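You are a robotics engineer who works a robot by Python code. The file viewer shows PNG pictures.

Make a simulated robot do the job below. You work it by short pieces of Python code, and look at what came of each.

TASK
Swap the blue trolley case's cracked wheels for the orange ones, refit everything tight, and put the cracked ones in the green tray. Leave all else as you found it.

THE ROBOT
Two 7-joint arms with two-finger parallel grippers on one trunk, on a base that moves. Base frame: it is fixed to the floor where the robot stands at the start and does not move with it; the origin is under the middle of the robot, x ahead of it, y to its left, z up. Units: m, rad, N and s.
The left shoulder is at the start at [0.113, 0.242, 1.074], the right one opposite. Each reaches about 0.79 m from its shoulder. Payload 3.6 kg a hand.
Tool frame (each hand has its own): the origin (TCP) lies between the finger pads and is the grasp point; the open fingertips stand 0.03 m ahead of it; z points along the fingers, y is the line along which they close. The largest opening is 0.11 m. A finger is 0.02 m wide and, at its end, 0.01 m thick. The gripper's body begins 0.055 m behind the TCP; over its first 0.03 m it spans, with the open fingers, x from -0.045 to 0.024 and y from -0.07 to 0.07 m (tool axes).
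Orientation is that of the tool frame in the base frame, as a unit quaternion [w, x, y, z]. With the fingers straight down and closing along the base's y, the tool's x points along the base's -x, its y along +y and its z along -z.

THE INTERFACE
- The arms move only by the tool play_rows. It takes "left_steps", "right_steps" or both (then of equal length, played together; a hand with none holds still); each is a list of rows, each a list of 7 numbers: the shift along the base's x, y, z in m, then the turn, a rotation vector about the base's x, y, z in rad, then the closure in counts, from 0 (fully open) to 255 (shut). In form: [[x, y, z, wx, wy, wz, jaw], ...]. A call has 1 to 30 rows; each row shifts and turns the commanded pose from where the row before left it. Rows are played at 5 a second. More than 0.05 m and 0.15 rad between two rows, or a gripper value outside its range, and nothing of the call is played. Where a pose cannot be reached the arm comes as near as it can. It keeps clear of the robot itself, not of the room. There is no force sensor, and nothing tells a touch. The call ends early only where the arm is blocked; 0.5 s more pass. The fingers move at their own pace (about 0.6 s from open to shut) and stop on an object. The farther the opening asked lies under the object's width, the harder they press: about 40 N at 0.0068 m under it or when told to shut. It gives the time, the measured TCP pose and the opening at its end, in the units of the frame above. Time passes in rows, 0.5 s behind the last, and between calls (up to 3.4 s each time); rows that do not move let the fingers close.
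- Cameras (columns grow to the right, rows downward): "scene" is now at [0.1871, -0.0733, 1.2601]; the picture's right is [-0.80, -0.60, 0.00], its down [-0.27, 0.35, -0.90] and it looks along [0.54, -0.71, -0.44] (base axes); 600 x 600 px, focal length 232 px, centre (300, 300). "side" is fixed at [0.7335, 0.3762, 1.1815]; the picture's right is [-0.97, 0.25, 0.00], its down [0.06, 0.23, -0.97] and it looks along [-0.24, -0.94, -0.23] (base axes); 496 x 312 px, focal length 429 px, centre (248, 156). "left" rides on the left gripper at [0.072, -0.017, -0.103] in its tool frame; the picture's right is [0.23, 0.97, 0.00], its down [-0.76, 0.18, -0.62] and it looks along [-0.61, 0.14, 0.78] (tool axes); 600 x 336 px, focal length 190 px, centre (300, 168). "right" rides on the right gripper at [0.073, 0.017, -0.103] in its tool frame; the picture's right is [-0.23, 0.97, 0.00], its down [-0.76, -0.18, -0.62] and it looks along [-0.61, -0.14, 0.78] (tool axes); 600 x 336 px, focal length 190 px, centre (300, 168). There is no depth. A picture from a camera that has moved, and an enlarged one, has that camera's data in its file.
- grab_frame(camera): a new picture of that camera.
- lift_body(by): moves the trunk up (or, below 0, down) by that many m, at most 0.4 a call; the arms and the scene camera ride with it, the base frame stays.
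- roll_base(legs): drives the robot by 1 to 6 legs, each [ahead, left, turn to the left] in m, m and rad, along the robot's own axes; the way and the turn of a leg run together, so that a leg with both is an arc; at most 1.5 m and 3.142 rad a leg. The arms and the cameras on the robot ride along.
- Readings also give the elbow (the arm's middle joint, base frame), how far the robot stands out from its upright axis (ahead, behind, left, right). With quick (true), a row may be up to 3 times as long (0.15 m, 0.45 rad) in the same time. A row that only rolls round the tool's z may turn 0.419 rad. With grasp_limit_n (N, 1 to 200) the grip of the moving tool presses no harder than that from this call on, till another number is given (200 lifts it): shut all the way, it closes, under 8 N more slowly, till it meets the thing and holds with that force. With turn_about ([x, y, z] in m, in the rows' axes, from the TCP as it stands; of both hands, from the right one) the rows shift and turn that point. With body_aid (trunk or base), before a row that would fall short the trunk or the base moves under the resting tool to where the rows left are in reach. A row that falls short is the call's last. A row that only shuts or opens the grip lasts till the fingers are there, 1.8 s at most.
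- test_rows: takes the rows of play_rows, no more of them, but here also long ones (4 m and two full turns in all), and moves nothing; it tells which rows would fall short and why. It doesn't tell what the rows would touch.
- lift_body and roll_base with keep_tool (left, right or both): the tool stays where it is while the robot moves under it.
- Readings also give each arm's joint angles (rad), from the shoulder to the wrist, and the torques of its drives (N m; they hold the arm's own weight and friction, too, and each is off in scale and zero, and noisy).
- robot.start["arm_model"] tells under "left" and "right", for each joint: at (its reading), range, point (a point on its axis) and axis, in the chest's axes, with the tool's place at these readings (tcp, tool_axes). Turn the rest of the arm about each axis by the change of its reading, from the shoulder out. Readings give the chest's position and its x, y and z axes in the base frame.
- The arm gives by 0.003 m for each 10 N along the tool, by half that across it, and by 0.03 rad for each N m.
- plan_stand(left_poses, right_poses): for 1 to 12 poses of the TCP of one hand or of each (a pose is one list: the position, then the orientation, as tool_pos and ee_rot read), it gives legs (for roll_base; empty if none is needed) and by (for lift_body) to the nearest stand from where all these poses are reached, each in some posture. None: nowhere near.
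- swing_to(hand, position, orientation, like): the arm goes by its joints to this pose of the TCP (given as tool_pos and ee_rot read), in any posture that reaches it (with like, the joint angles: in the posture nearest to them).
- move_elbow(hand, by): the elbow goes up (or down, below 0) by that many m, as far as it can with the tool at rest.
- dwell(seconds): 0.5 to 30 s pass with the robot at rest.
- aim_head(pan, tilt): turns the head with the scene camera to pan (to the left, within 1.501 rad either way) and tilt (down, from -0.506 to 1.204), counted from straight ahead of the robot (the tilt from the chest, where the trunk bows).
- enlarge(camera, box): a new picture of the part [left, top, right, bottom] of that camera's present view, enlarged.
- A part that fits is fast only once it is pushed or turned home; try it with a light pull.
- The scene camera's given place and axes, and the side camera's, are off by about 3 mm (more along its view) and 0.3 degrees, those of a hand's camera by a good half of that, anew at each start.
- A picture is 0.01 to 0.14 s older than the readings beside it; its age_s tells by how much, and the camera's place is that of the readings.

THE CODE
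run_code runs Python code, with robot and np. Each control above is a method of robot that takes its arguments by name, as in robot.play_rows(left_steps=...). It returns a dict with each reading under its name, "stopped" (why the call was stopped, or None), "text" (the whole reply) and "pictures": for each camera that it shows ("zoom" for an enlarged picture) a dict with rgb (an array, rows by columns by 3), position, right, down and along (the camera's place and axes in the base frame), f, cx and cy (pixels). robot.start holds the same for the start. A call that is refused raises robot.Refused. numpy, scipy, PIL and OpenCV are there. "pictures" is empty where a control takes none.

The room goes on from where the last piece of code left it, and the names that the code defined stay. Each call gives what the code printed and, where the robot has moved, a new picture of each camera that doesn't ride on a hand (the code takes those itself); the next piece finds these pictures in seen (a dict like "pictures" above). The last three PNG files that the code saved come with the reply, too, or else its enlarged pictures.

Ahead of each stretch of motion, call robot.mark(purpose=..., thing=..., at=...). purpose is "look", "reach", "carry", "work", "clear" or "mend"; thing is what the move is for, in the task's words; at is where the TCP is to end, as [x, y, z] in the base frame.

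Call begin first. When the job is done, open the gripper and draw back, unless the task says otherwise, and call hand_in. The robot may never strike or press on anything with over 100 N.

Request:
begin()

```text
The code runs in /workdir/runs/start0.
time_s: 0.0
left_tool_pos: [0.4071, -0.0637, 1.0309]
left_ee_rot: [0.0, -0.001, 1.0, -0.001]
left_opening: 0.1101
left_joint angles: [2.351, 0.04, -1.623, 1.66, 2.655, -1.815, 2.159]
left_joint torques: [12.79, 4.06, 5.86, -3.6, 0.11, 0.02, -0.14]
left_elbow: [0.3853, 0.2276, 1.2247]
right_tool_pos: [0.3469, -0.4536, 1.0803]
right_ee_rot: [0.0, 0.0, 1.0, 0.0]
right_opening: 0.1101
right_joint angles: [0.656, 2.346, -0.271, 2.014, 2.85, -1.768, 0.684]
right_joint torques: [4.73, 9.02, 5.28, -4.15, 0.12, 0.1, 0.14]
right_elbow: [0.059, -0.469, 1.2786]
trunk travel left (down, up): [-0.192, 0.571]
robot x, y, heading: [-0.0024, -0.0004, 0.0]
stands out: [0.472, 0.294, 0.3, 0.54]
chest position: [0.0947, 0.0002, 1.0783]
chest axes: [[0.9652, 0.0001, -0.2613], [0.0, 1.0, 0.0002], [0.2613, -0.0002, 0.9652]]
head pan, tilt: [-0.922, 0.456]
at 0 s; pictures: scene, side
```

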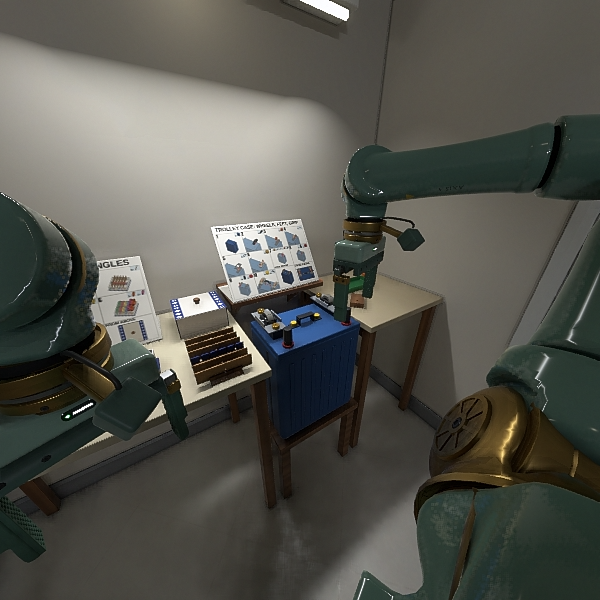

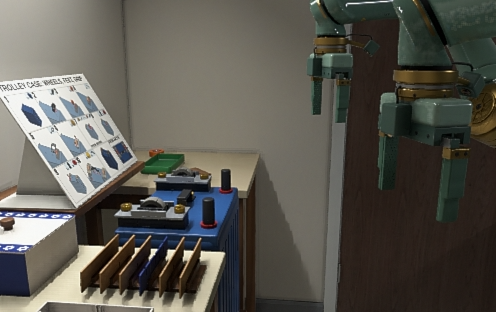

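```python
r=robot.enlarge(camera="scene", box=[205,210,325,310])
r=robot.enlarge(camera="scene", box=[240,265,380,375])
r=robot.enlarge(camera="side", box=[100,130,260,250])
print(robot.start.keys())
print(robot.start['arm_model'])
```

```text
dict_keys(['stopped', 'text', 'time_s', 'left_tool_pos', 'left_ee_rot', 'left_opening', 'left_joint angles', 'left_joint torques', 'left_elbow', 'right_tool_pos', 'right_ee_rot', 'right_opening', 'right_joint angles', 'right_joint torques', 'right_elbow', 'trunk travel left (down, up)', 'robot x, y, heading', 'stands out', 'chest position', 'chest axes', 'head pan, tilt', 'pictures', 'arm_model'])
{'left': {'at': [2.35166, 0.03997, -1.62263, 1.65946, 2.65377, -1.81549, 2.15827], 'range': [[-1.15192, 2.96706], [-0.40143, 2.56563], [-2.56563, 2.56563], [0.03491, 2.51327], [-2.86234, 2.86234], [-2.86234, 2.86234], [-3.00197, 3.00197]], 'point': [[0.0194, 0.1739, 0.0001], [0.0194, 0.2419, 0.0001], [0.0858, 0.2457, 0.066], [0.2426, 0.2253, 0.2194], [0.2635, 0.132, 0.2333], [0.2638, -0.0634, 0.2194], [0.2782, -0.0633, 0.1663]], 'axis': [[-0.0001, -1.0, 0.0002], [-0.7043, 0.0002, 0.7099], [-0.7093, -0.04, -0.7037], [0.7019, 0.0516, -0.7104], [-0.0017, 0.9975, 0.0708], [-0.8268, 0.4791, 0.2947], [-0.2611, -0.0003, 0.9653]], 'slides': [False, False, False, False, False, False, False], 'tcp': [0.3134, -0.0633, 0.036], 'tool_axes': [[-0.9653, -0.0009, -0.2611], [-0.001, 1.0, 0.0], [0.2611, 0.0003, -0.9653]]}, 'right': {'at': [0.65642, 2.3459, -0.27035, 2.01376, 2.85082, -1.76749, 0.68434], 'range': [[-1.15192, 2.96706], [-0.40143, 2.56563], [-2.56563, 2.56563], [0.03491, 2.51327], [-2.86234, 2.86234], [-2.86234, 2.86234], [-3.00197, 3.00197]], 'point': [[0.0194, -0.1734, 0.0002], [0.0194, -0.2415, 0.0002], [-0.0207, -0.3083, 0.0521], [-0.0884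, -0.4697, 0.1859], [0.0015, -0.4782, 0.2205], [0.193, -0.4513, 0.2514], [0.2074, -0.4515, 0.1983]], 'axis': [[-0.0001, -1.0, 0.0002], [-0.7919, -0.0001, -0.6107], [-0.4274, -0.7141, 0.5543], [-0.2089, 0.6746, 0.708], [0.9779, 0.1373, 0.1577], [0.6601, -0.671, -0.3376], [0.2619, -0.0021, -0.9651]], 'slides': [False, False, False, False, False, False, False], 'tcp': [0.2428, -0.4518, 0.068], 'tool_axes': [[-0.9651, -0.0019, -0.2619], [-0.0013, 1.0, -0.0025], [0.2619, -0.0021, -0.9651]]}}
at 0 s; pictures: 002_zoom.png, 003_zoom.png, 004_zoom.png
```

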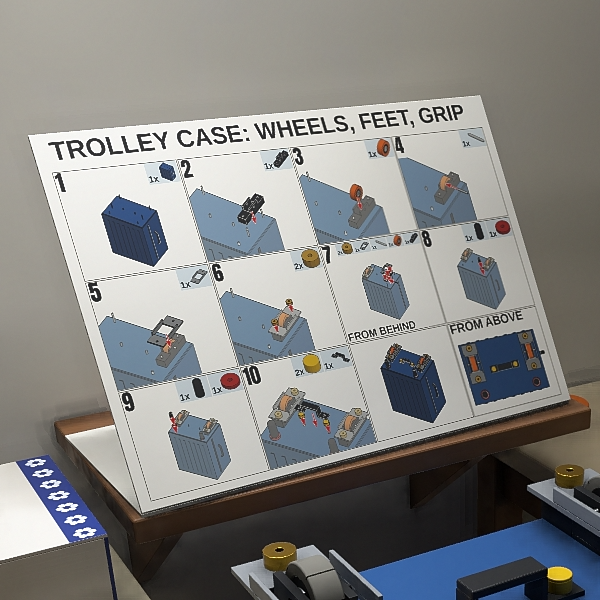

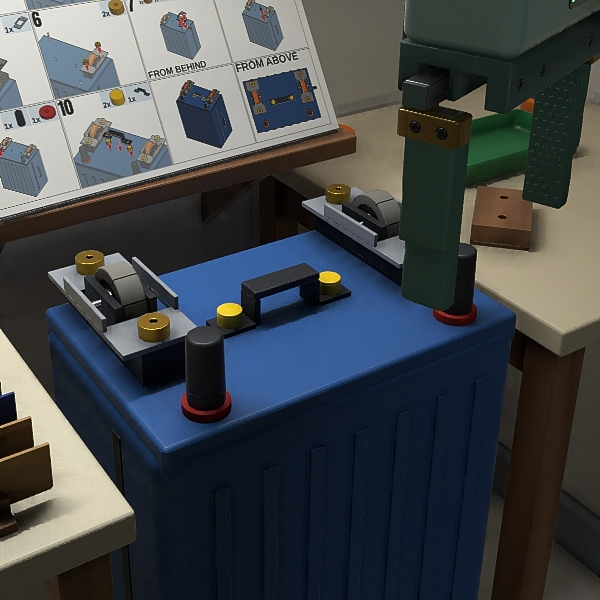

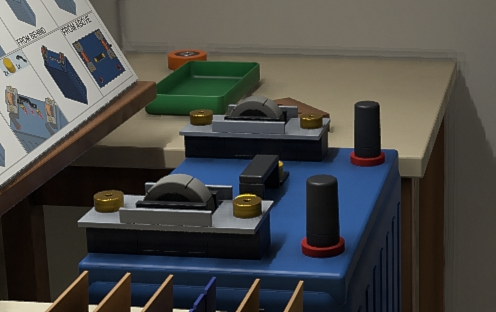

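```python
from PIL import Image
def zoom(cam, box, name=None, size=None):
    r=robot.enlarge(camera=cam, box=box)
    p=r['pictures']['zoom']
    if name:
        im=Image.fromarray(p['rgb'])
        if size: im=im.resize((size,int(size*im.height/im.width)),Image.LANCZOS)
        im.save(name)
    return p
zoom('scene',[238,230,284,276],'a.png',1000)
zoom('scene',[266,226,312,272],'b.png',1000)
zoom('scene',[218,250,274,306],'c.png',1000)
```

```text
at 0 s; pictures: a.png, b.png, c.png
```

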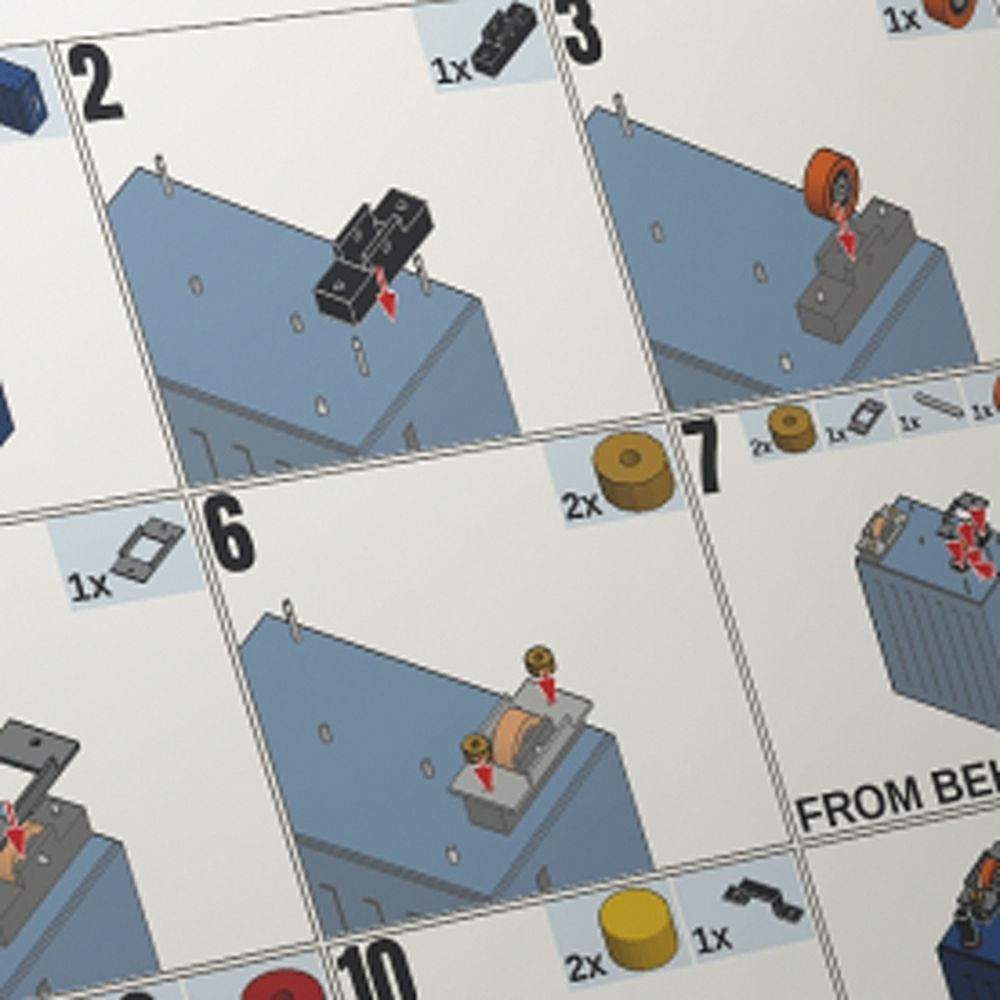

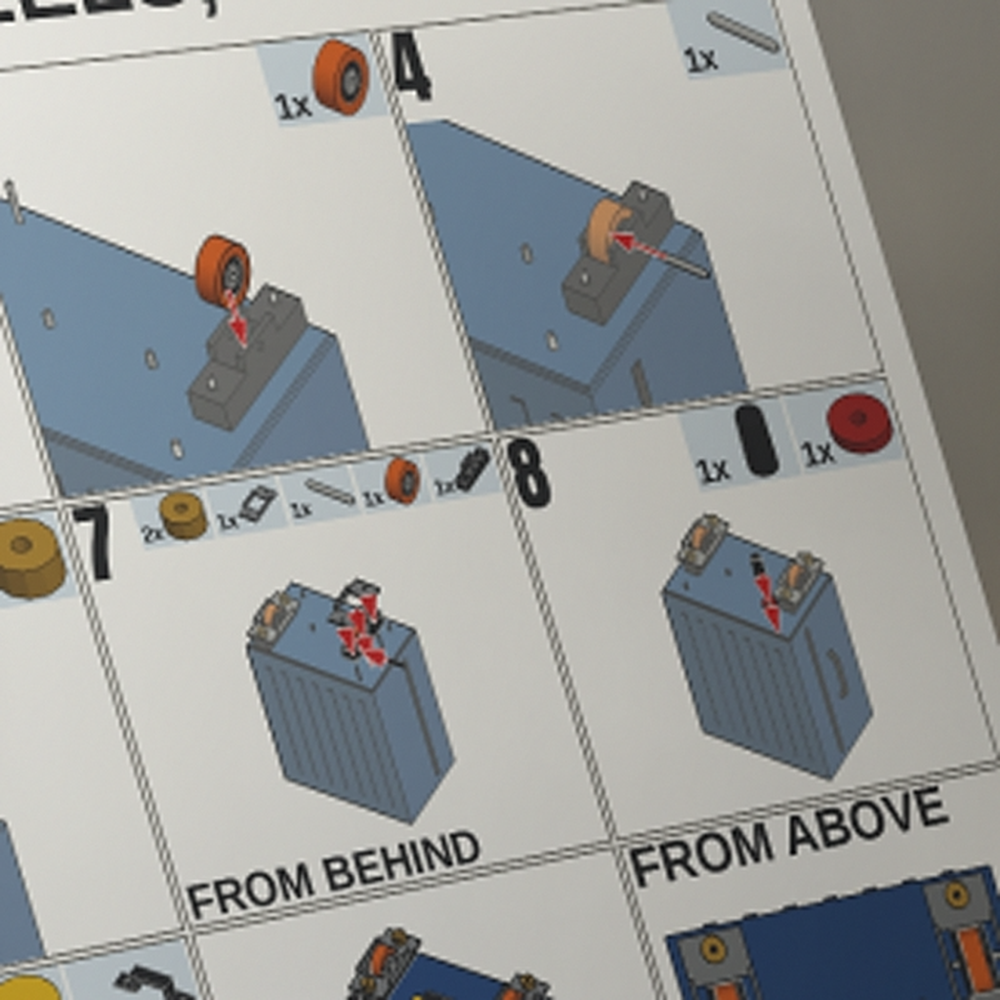

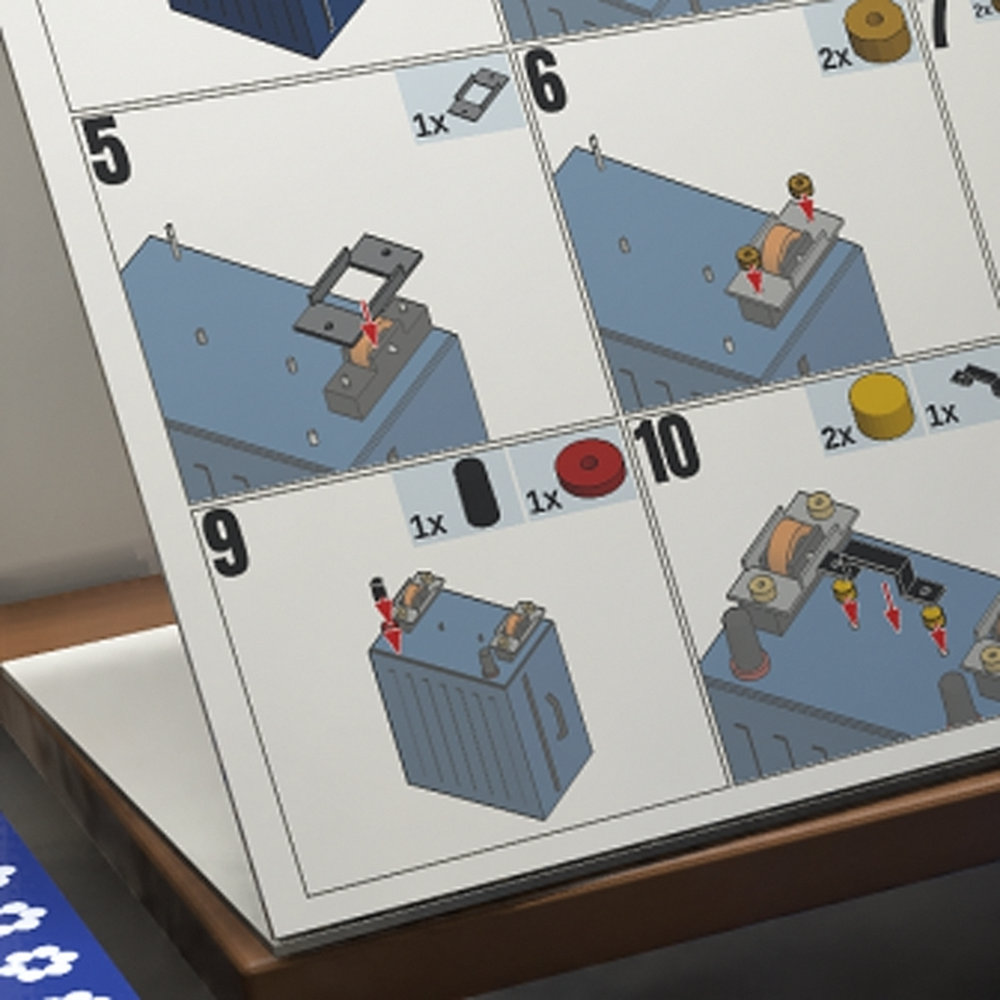

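```python
pr=robot.grab_frame(camera='right')['pictures']['right']; Image.fromarray(pr['rgb']).resize((1200,672),Image.LANCZOS).save('a.png')
pl=robot.grab_frame(camera='left')['pictures']['left']; Image.fromarray(pl['rgb']).resize((1200,672),Image.LANCZOS).save('b.png')
zoom('scene',[246,300,306,360],'c.png',1000)
print({k:v for k,v in pr.items() if k!='rgb'})
```

```text
{'position': array([ 0.2743, -0.4351,  1.1843]), 'right': array([ 2.254e-01,  9.743e-01, -4.000e-04]), 'down': array([ 0.7615, -0.1759,  0.6238]), 'along': array([ 0.6077, -0.141 , -0.7815]), 'f': 190.4, 'cx': 300.0, 'cy': 168.0, 'age_s': 0.024}
at 0 s; pictures: a.png, b.png, c.png
```

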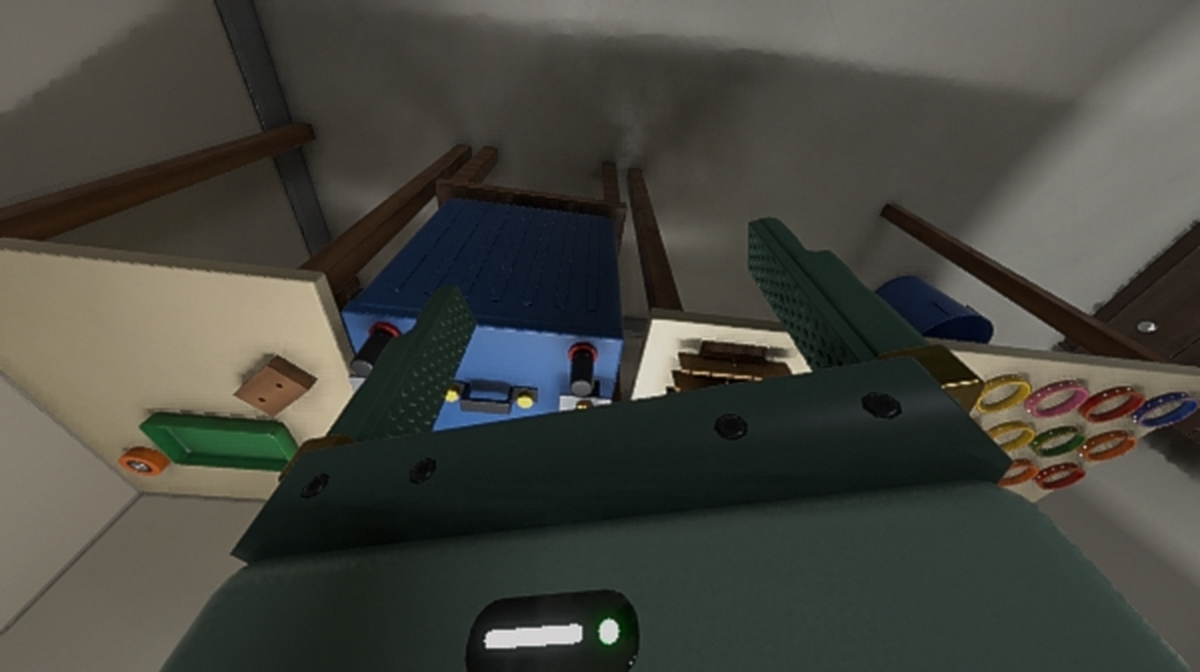

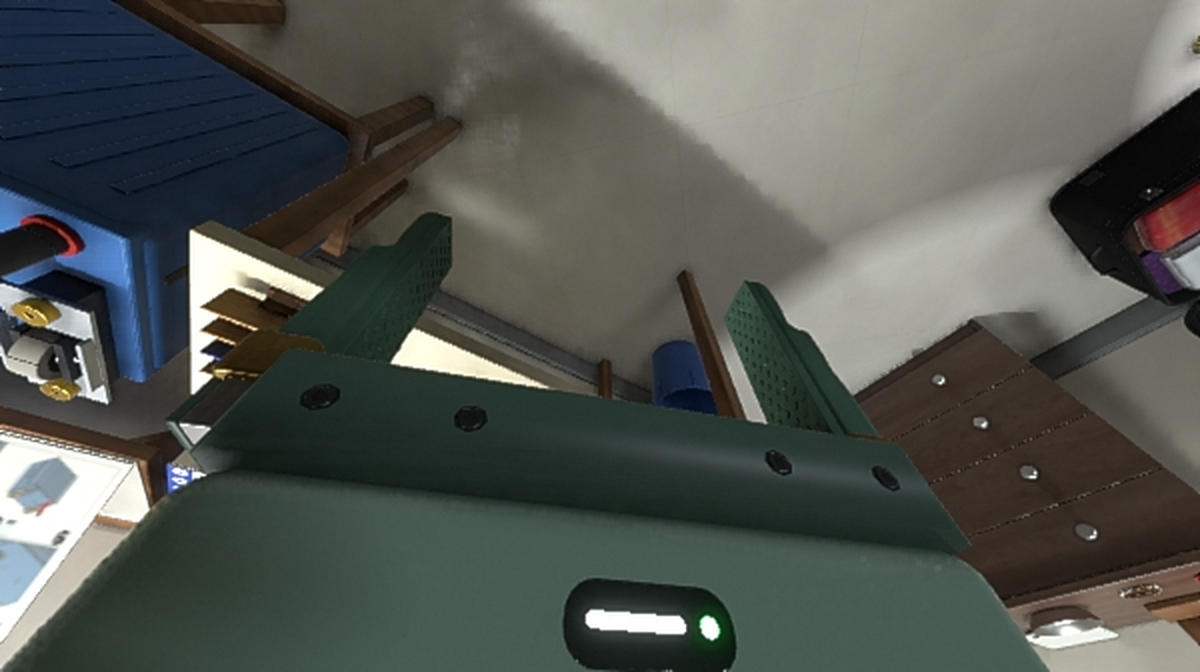

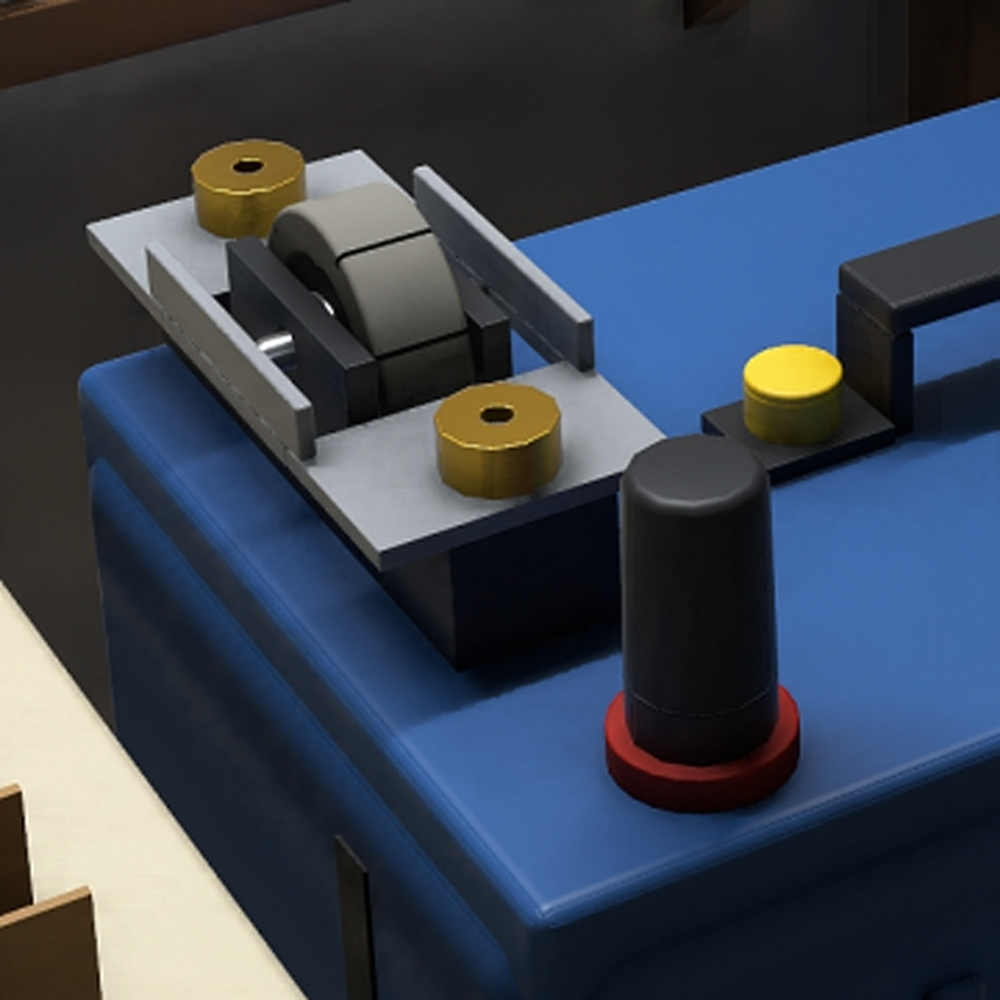

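```python
zoom('right',[40,160,200,250],'a.png',1200)
zoom('scene',[300,270,380,330],'b.png',1000)
zoom('side',[135,140,225,197],'c.png',1000)
```

```text
at 0 s; pictures: a.png, b.png, c.png
```

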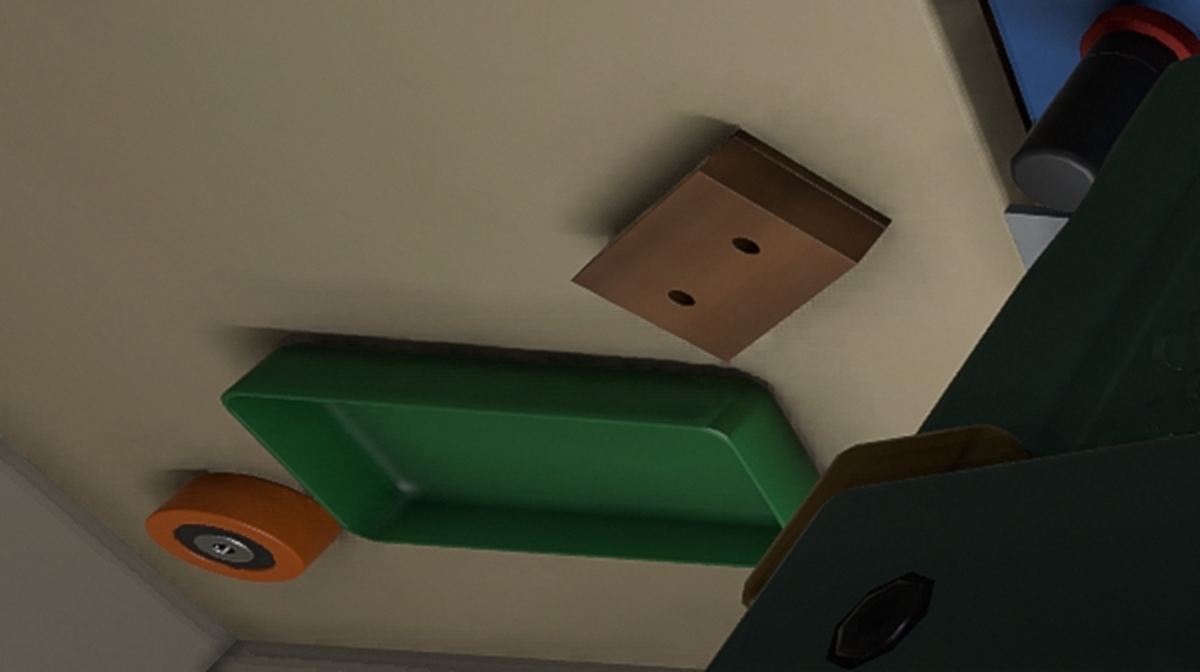

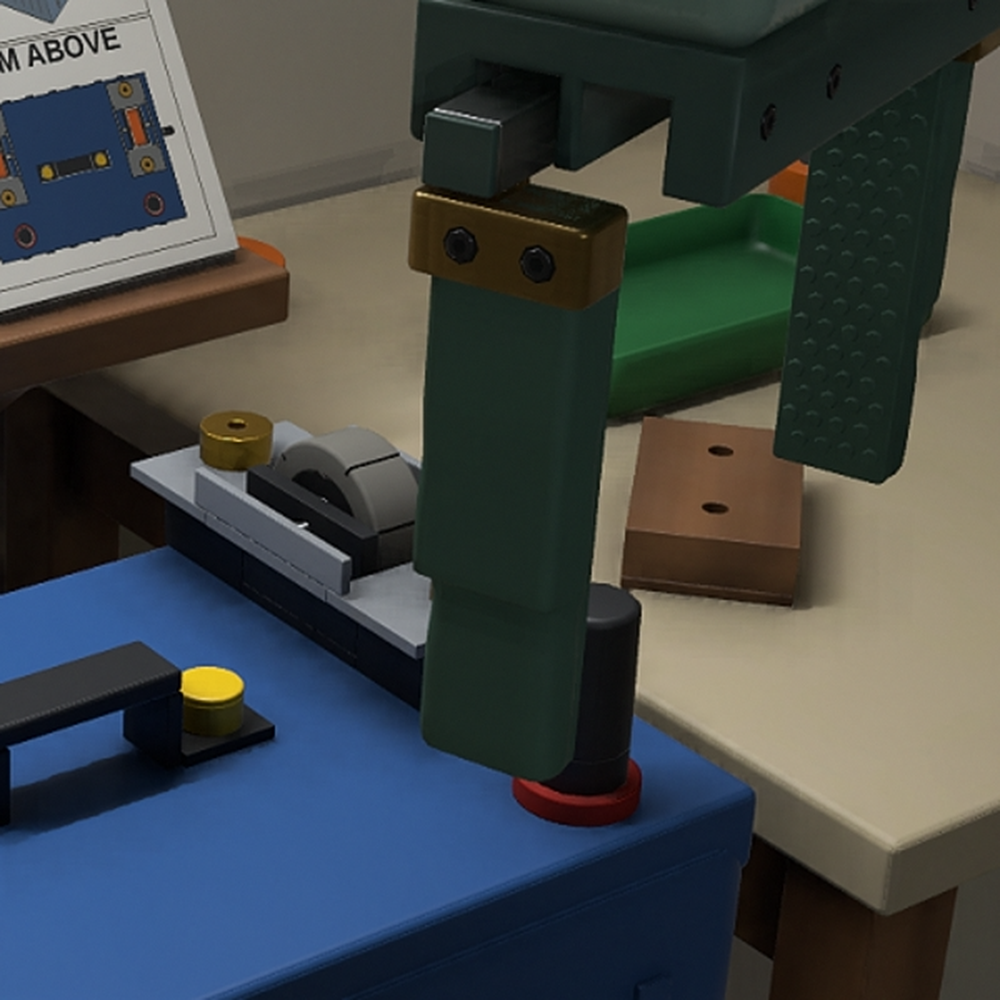

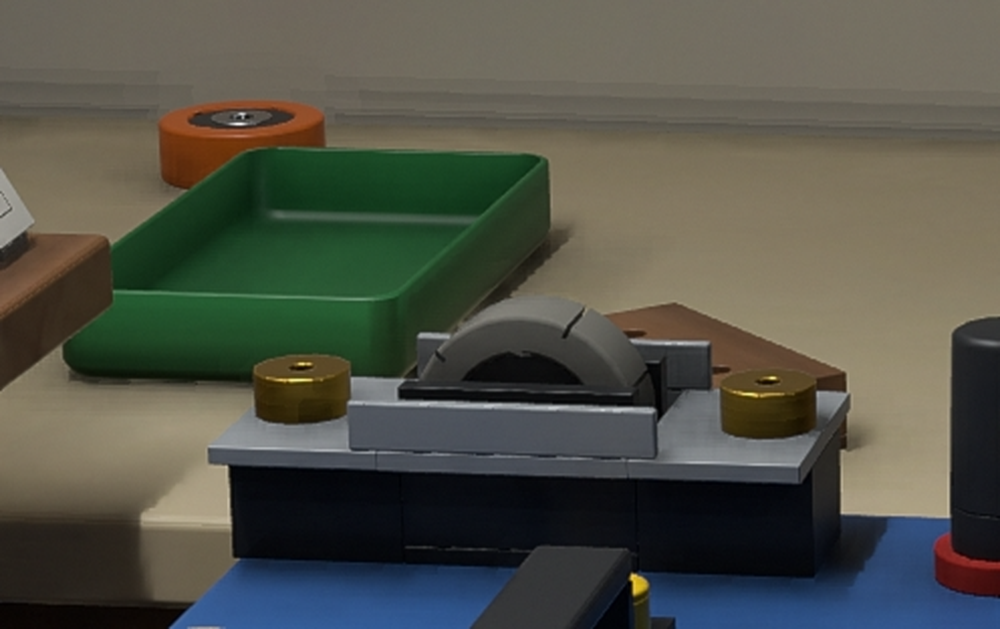

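```python
import cv2, pickle
from scipy.spatial.transform import Rotation as Rot
np.set_printoptions(precision=4,suppress=True,linewidth=150)
def cam(p): return {k:(np.array(v,float) if k in('position','right','down','along') else v) for k,v in p.items()}
def ray(p,u,v):
    d=p['along']+p['right']*(u-p['cx'])/p['f']+p['down']*(v-p['cy'])/p['f']
    return np.array(p['position']), d/np.linalg.norm(d)
def proj(p,X):
    X=np.asarray(X,float)-p['position']; z=X@p['along']
    return np.stack([p['cx']+p['f']*(X@p['right'])/z, p['cy']+p['f']*(X@p['down'])/z],-1)
def tri(*rays):
    A=np.zeros((3,3));b=np.zeros(3)
    for o,d in rays:
        M=np.eye(3)-np.outer(d,d);A+=M;b+=M@o
    X=np.linalg.solve(A,b)
    return X,[float(round(np.linalg.norm(np.cross(X-o,d))*1000,1)) for o,d in rays]
def onz(r,z):
    o,d=r; return o+d*(z-o[2])/d[2]
def big(p,W):
    s=W/p['rgb'].shape[1]
    q=dict(p); q['rgb']=cv2.resize(p['rgb'],None,fx=s,fy=s,interpolation=cv2.INTER_CUBIC)
    q['f']=p['f']*s;q['cx']=p['cx']*s;q['cy']=p['cy']*s
    return q
def Z(c,box,name=None,W=1000):
    p=big(robot.enlarge(camera=c,box=[int(round(b)) for b in box])['pictures']['zoom'],W)
    if name: Image.fromarray(p['rgb']).save(name)
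    return p
sN=Z('scene',[246,300,306,360]); sF=Z('scene',[300,270,380,330]); dF=Z('side',[135,140,225,197]); rT=Z('right',[40,160,200,250],W=1200)
dN=Z('side',[115,185,230,257],'a.png')
lN=Z('left',[0,100,140,215],'b.png')
rN=Z('right',[200,150,340,230],'c.png')
print({k:v for k,v in sN.items() if k!='rgb'}); print(sN['rgb'].shape, dN['rgb'].shape,lN['rgb'].shape)
```

```text
{'position': array([ 0.1871, -0.0733,  1.2601]), 'right': array([-0.7962, -0.605 ,  0.0003]), 'down': array([-0.2669,  0.3508, -0.8976]), 'along': array([ 0.543 , -0.7147, -0.4408]), 'f': 3870.1666666666665, 'cx': 900.0, 'cy': 0.0, 'age_s': 0.017}
(1000, 1000, 3) (629, 1000, 3) (560, 1000, 3)
at 0 s; pictures: a.png, b.png, c.png
```

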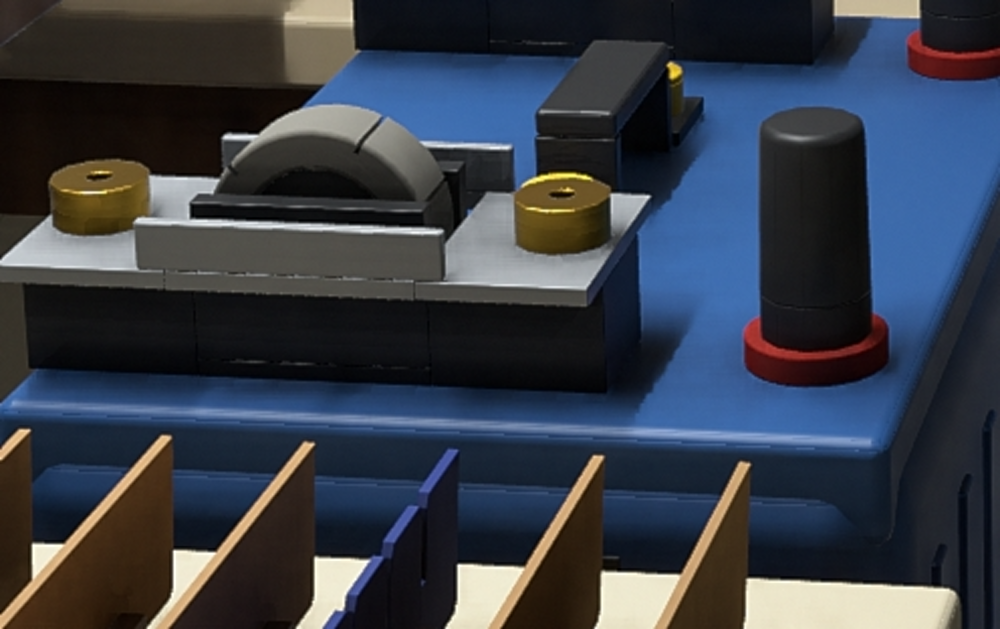

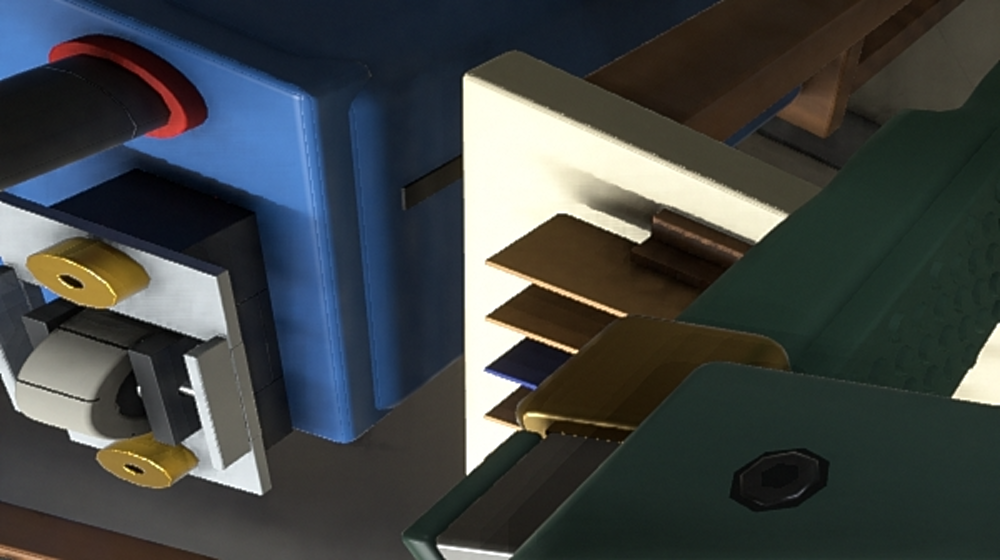

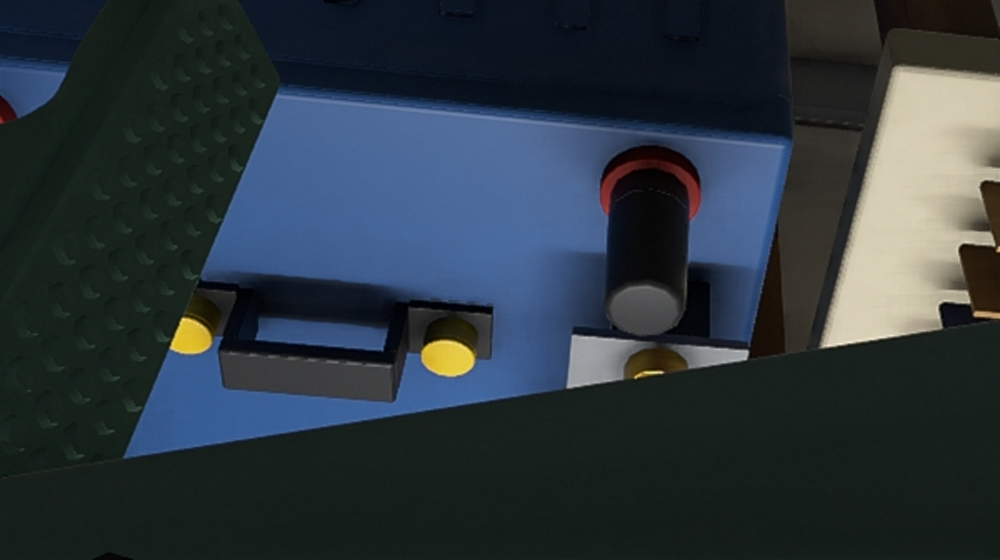

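```python
def T(*a): 
    X,e=tri(*[ray(p,u,v) for p,u,v in a]); return X,e
print('A near nut', T((sN,498,414),(dN,562,193),(lN,71,281)))
print('A far nut', T((sN,249,165),(dN,99,177),(lN,136,468)))
print('A plate near-left', T((sN,381,555),(dN,587,291),(lN,219,276)))
print('A plate far-left', T((sN,86,227),(dN,0,265),(lN,262,494)))
print('A plate near-right', T((dN,651,195),(rN,572,336)))
print('A plate far-right', T((sN,361,150),(dN,162,176)))
print('A ribL top near', T((sN,297,408),(dN,443,236),(lN,189,353)))
print('A ribL top far', T((sN,146,250),(dN,136,224),(lN,214,470)))
print('A housing bottom near-left', T((sN,457,669),(dN,606,391),(lN,256,213)))
print('foot A top', T((sN,695,467),(dN,812,122),(rN,645,308)))
print('B far nut', T((sF,236,424),(dF,302,366)))
print('B plate far-left', T((sF,131,464),(dF,209,449)))
print('B plate near-left', T((sF,416,645),(dF,799,468)))
print('B rib far', T((sF,196,472),(dF,349,405)))
print('B rib near', T((sF,341,563),(dF,655,413)))
print('hole1', T((sF,715,508),(rT,746,245)))
print('hole2', T((sF,720,451),(rT,681,297)))
print('orange', T((dF,241,117),(rT,223,548)))
print('tray far near', T((dF,545,157),(rT,224,398)))
print('tray near near', T((dF,390,299),(rT,724,432)))
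print('block', T((sF,627,531),(rT,857,263)),T((sF,799,548),(rT,699,171)), T((sF,644,417),(rT,727,361)),T((sF,793,604),(rT,738,127)))
```

```text
A near nut (array([ 0.6542, -0.5508,  0.8428]), [2.3, 1.5, 3.4])
A far nut (array([ 0.771 , -0.5945,  0.8423]), [2.8, 1.3, 3.7])
A plate near-left (array([ 0.6522, -0.5135,  0.8297]), [2.7, 1.5, 3.7])
A plate far-left (array([ 0.7957, -0.5667,  0.8307]), [2.9, 1.3, 3.8])
A plate near-right (array([ 0.6302, -0.5709,  0.8344]), [3.6, 3.6])
A plate far-right (array([ 0.7563, -0.619 ,  0.8351]), [3.8, 3.8])
A ribL top near (array([ 0.6863, -0.5275,  0.8431]), [1.3, 1.9, 2.7])
A ribL top far (array([ 0.7611, -0.5552,  0.8432]), [3.0, 1.7, 4.5])
A housing bottom near-left (array([ 0.6471, -0.5277,  0.7962]), [2.3, 1.5, 3.2])
foot A top (array([ 0.5901, -0.5336,  0.8639]), [4.3, 2.6, 4.9])
B far nut (array([ 0.6744, -0.8497,  0.8408]), [0.3, 0.3])
B plate far-left (array([ 0.7002, -0.8238,  0.8276]), [0.4, 0.4])
B plate near-left (array([ 0.5558, -0.7691,  0.8281]), [0.9, 0.9])
B rib far (array([ 0.6648, -0.8106,  0.8403]), [0.1, 0.1])
B rib near (array([ 0.5903, -0.7806,  0.8414]), [0.3, 0.3])
hole1 (array([ 0.5513, -0.9709,  0.8013]), [4.7, 4.7])
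hole2 (array([ 0.5706, -1.0174,  0.8012]), [4.8, 4.8])
orange (array([ 0.6695, -1.3539,  0.8017]), [5.6, 5.6])
tray far near (array([ 0.5728, -1.2278,  0.8101]), [6.1, 6.1])
tray near near (array([ 0.6396, -1.0468,  0.8098]), [5.1, 5.1])
block (array([ 0.5682, -0.9345,  0.8022]), [5.2, 5.2]) (array([ 0.5164, -0.9639,  0.7985]), [4.7, 4.7]) (array([ 0.6038, -1.0213,  0.8053]), [5.2, 5.2]) (array([ 0.515 , -0.9628,  0.7766]), [4.1, 4.1])
at 0 s; pictures: none, as the robot has not moved
```

```python
s0=big(robot.start['pictures']['scene'],600)
sW=Z('scene',[200,200,460,520],'a.png',W=900)
rW=Z('right',[100,50,400,250],'b.png',W=1200)
dW=Z('side',[0,60,280,312],'c.png',W=1000)
print(sW['rgb'].shape,rW['rgb'].shape,dW['rgb'].shape)
```

```text
(900, 900, 3) (672, 1200, 3) (629, 1000, 3)
at 0 s; pictures: a.png, b.png, c.png
```

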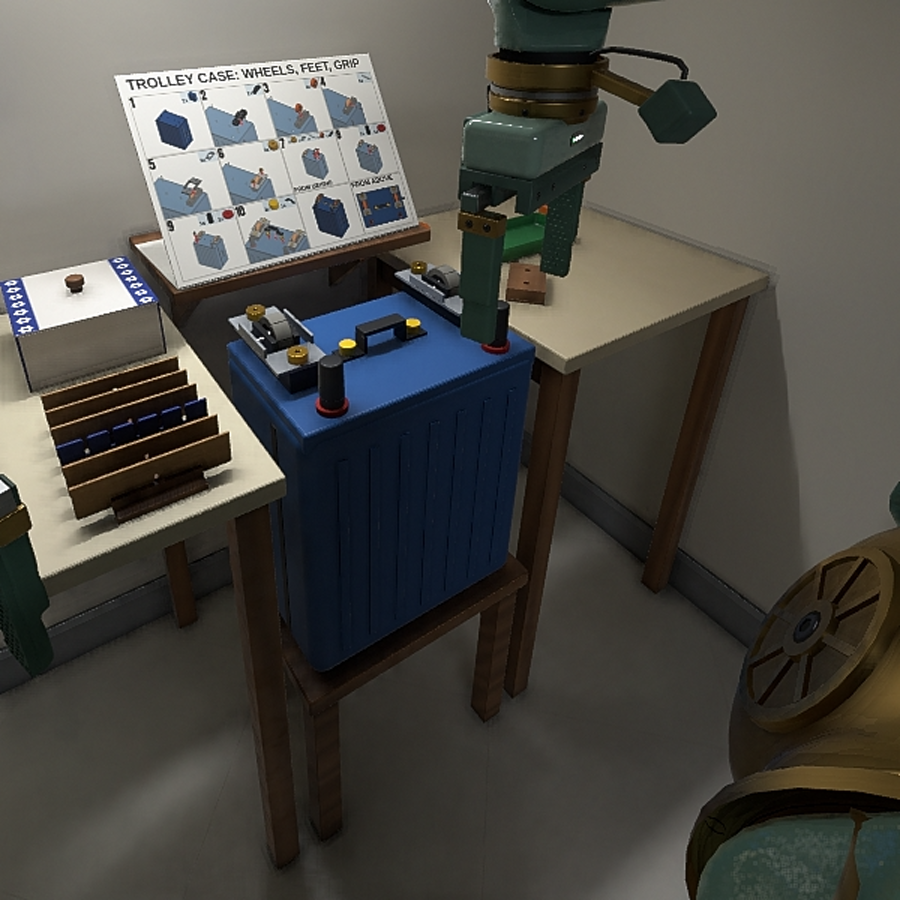

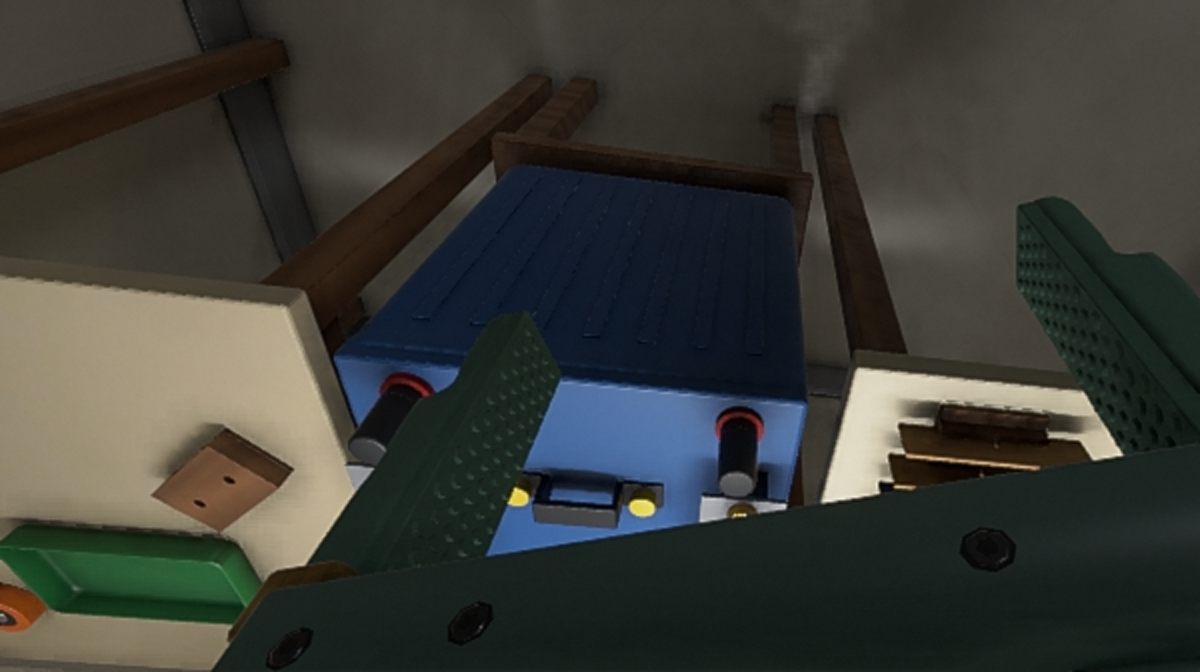

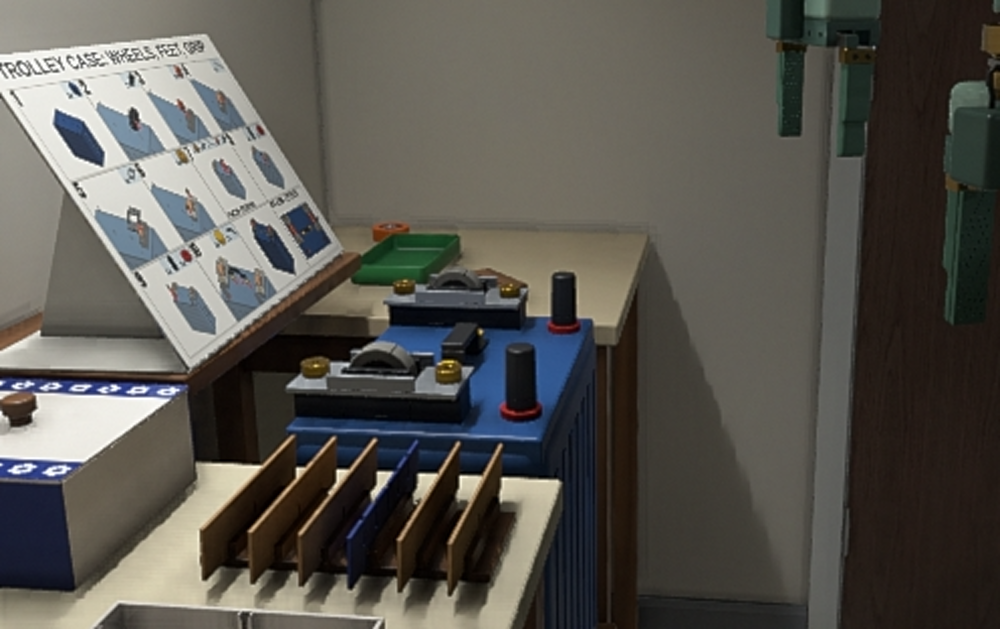

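```python
ang=np.radians(-20.6); U=np.array([np.cos(ang),np.sin(ang),0]); V=np.array([-np.sin(ang),np.cos(ang),0]); K=np.array([0,0,1.])
O=np.array([0.664,-0.700,0])
def c2b(u,v,z): return O+U*u+V*v+K*z
def b2c(X): X=np.asarray(X)-O; return np.array([X@U,X@V,X[2]])
for n,a in dict(ltable=((sW,285,478),(rW,858,368),(dW,560,480)),rtable=((sW,565,361),(rW,287,305),(dW,614,332)),rtable2=((sW,769,273),(dW,647,233)),
   shelfL=((sW,179,293),(dW,190,377)),shelfR=((sW,431,226),(dW,360,254)),sheetTR=((sW,369,54),(dW,205,35)),sheetBR=((sW,419,224),(dW,344,249)),
   caseFL=((sW,303,440),(rW,806,403),(dW,545,443)),caseFR=((sW,535,345),(rW,335,355),(dW,592,320)),stoolL=((sW,312,706),(rW,811,181)),
   box=((sW,158,303),(dW,189,386)),rack=((sW,230,433),(dW,502,446),(rW,899,424)),rack2=((sW,178,357),(dW,295,436))).items():
    X,e=T(*a); print(n,X,b2c(X),e)
for X in [(0.5513,-0.9709,0.8013),(0.5706,-1.0174,0.8012),(0.6695,-1.3539,0.8017),(0.5728,-1.2278,0.81),(0.6396,-1.0468,0.81),(0,0,0)]: print(b2c(X))
print(b2c(onz(ray(sF,235,262),0.80)))
import os; print(os.cpu_count())
```

```text
ltable [ 0.5738 -0.4351  0.7767] [-0.1777  0.2162  0.7767] [5.1, 4.9, 1.4]
rtable [ 0.4279 -0.8398  0.7661] [-0.1719 -0.2139  0.7661] [1.7, 4.6, 4.6]
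rtable2 [ 0.2484 -1.3109  0.772 ] [-0.1741 -0.7181  0.772 ] [1.9, 1.9]
shelfL [ 0.8725 -0.5525  0.8517] [0.1433 0.2114 0.8517] [0.5, 0.5]
shelfR [ 0.7228 -0.9615  0.8538] [ 0.147  -0.2241  0.8538] [3.6, 3.6]
sheetTR [ 0.8853 -1.0012  1.1191] [ 0.3132 -0.2041  1.1191] [0.9, 0.9]
sheetBR [ 0.7406 -0.9506  0.8605] [ 0.1598 -0.2076  0.8605] [0.1, 0.1]
caseFL [ 0.5819 -0.4765  0.795 ] [-0.1555  0.1803  0.795 ] [2.9, 6.5, 4.3]
caseFR [ 0.4621 -0.808   0.7942] [-0.151  -0.1721  0.7942] [2.8, 4.4, 4.1]
stoolL [ 0.5664 -0.4489  0.3793] [-0.1797  0.2007  0.3793] [5.1, 5.1]
box [ 0.8677 -0.5148  0.8556] [0.1256 0.245  0.8556] [2.3, 2.3]
rack [ 0.6204 -0.4135  0.8183] [-0.1416  0.2528  0.8183] [5.1, 5.5, 10.2]
rack2 [ 0.7859 -0.4775  0.82  ] [0.0358 0.2511 0.82  ] [0.3, 0.3]
[-0.0102 -0.2932  0.8013]
[ 0.0242 -0.33    0.8012]
[ 0.2352 -0.6102  0.8017]
[ 0.1003 -0.5261  0.81  ]
[ 0.0992 -0.3332  0.81  ]
[-0.8678  0.4216  0.    ]
[ 0.2694 -0.29    0.8   ]
2
at 0 s; pictures: none, as the robot has not moved
```

```python
from scipy.optimize import least_squares
AM=robot.start['arm_model']
def fk_chest(h,q,allp=False):
    m=AM[h]; R=np.eye(3); t=np.zeros(3); pts=[]
    for i in range(7):
        a=np.array(m['axis'][i]);a=a/np.linalg.norm(a);p=np.array(m['point'][i])
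        pts.append(R@p+t)
        Ri=Rot.from_rotvec(a*(q[i]-m['at'][i])).as_matrix()
        t=R@(p-Ri@p)+t; R=R@Ri
    P=R@np.array(m['tcp'])+t; Rt=R@np.array(m['tool_axes']).T
    return (P,Rt,np.array(pts)) if allp else (P,Rt)
def chest_of(r): return np.array(r['chest position']), np.array(r['chest axes']).T
def fk(h,q,ch,allp=False):
    P,Rt,pts=fk_chest(h,q,True); c,C=ch
    return (C@P+c,C@Rt,pts@C.T+c) if allp else (C@P+c,C@Rt)
def q2R(q): return Rot.from_quat([q[1],q[2],q[3],q[0]]).as_matrix()
def R2q(R): x=Rot.from_matrix(R).as_quat(); return [float(x[3]),float(x[0]),float(x[1]),float(x[2])]
def ik(h,P,R,ch,q0,w=0.003,margin=0.03):
    rg=np.array(AM[h]['range']);lo=rg[:,0]+margin;hi=rg[:,1]-margin;q0=np.clip(q0,lo+1e-4,hi-1e-4)
    def f(q):
        p,r=fk(h,q,ch); return np.r_[p-P,0.2*Rot.from_matrix(r@R.T).as_rotvec(),w*(q-q0)]
    s=least_squares(f,q0,bounds=(lo,hi),max_nfev=60)
    return s.x,np.linalg.norm(s.fun[:3]),np.linalg.norm(s.fun[3:6])/0.2
st=robot.start; ch0=chest_of(st)
for h in('left','right'):
    P,Rt,pts=fk(h,st[h+'_joint angles'],ch0,True); print(h,P,st[h+'_tool_pos']); print(pts); print(Rt)
CB=np.stack([U,V,K],1)
def Rdown(yaw=0):  # tool down, camera toward the robot at yaw 0
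    return CB@Rot.from_rotvec([0,0,yaw]).as_matrix()@np.diag([-1,1,-1.])
def chest_at(u,v,dyaw=0):
    Rz=Rot.from_rotvec([0,0,ang+dyaw]).as_matrix(); return c2b(u,v,0)+Rz@(ch0[0]-np.array([-0.0024,-0.0004,0])),Rz@ch0[1]
pose=lambda P,R:[float(x) for x in P]+R2q(R)
print(robot.plan_stand(left_poses=[pose(c2b(u,0.137,0.86),Rdown()) for u in(-.0625,.0625)],right_poses=[pose(c2b(u,-0.137,0.86),Rdown()) for u in(-.0625,.0625)]+[pose(c2b(.235,-.61,.81),Rdown(-0.4)),pose(c2b(0,.137,.88),Rdown())])['text'])
```

```text
left [ 0.4062 -0.063   1.0308] [0.4071, -0.0637, 1.0309]
[[ 0.1135  0.1741  1.0734]
 [ 0.1135  0.2421  1.0734]
 [ 0.1948  0.2459  1.1196]
 [ 0.3863  0.2255  1.2265]
 [ 0.4101  0.1322  1.2344]
 [ 0.4067 -0.0632  1.2208]
 [ 0.4066 -0.0631  1.1657]]
[[-0.9999 -0.0018 -0.0024]
 [-0.0017  1.      0.0008]
 [ 0.0024  0.0007 -0.9999]]
right [ 0.3466 -0.4519  1.0801] [0.3469, -0.4536, 1.0803]
[[ 0.1135 -0.1732  1.0734]
 [ 0.1135 -0.2413  1.0734]
 [ 0.0884 -0.3081  1.134 ]
 [ 0.058  -0.4695  1.2808]
 [ 0.1539 -0.4781  1.2906]
 [ 0.3467 -0.4512  1.2702]
 [ 0.3467 -0.4514  1.2151]]
[[-0.9999 -0.0023 -0.0007]
 [-0.0023  1.     -0.0029]
 [ 0.0007 -0.0029 -0.9999]]
legs: [[0.15, -0.75, 0.0], [0.0, 0.0, 0.262]]
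by: -0.1
at 0 s; pictures: scene, side
```

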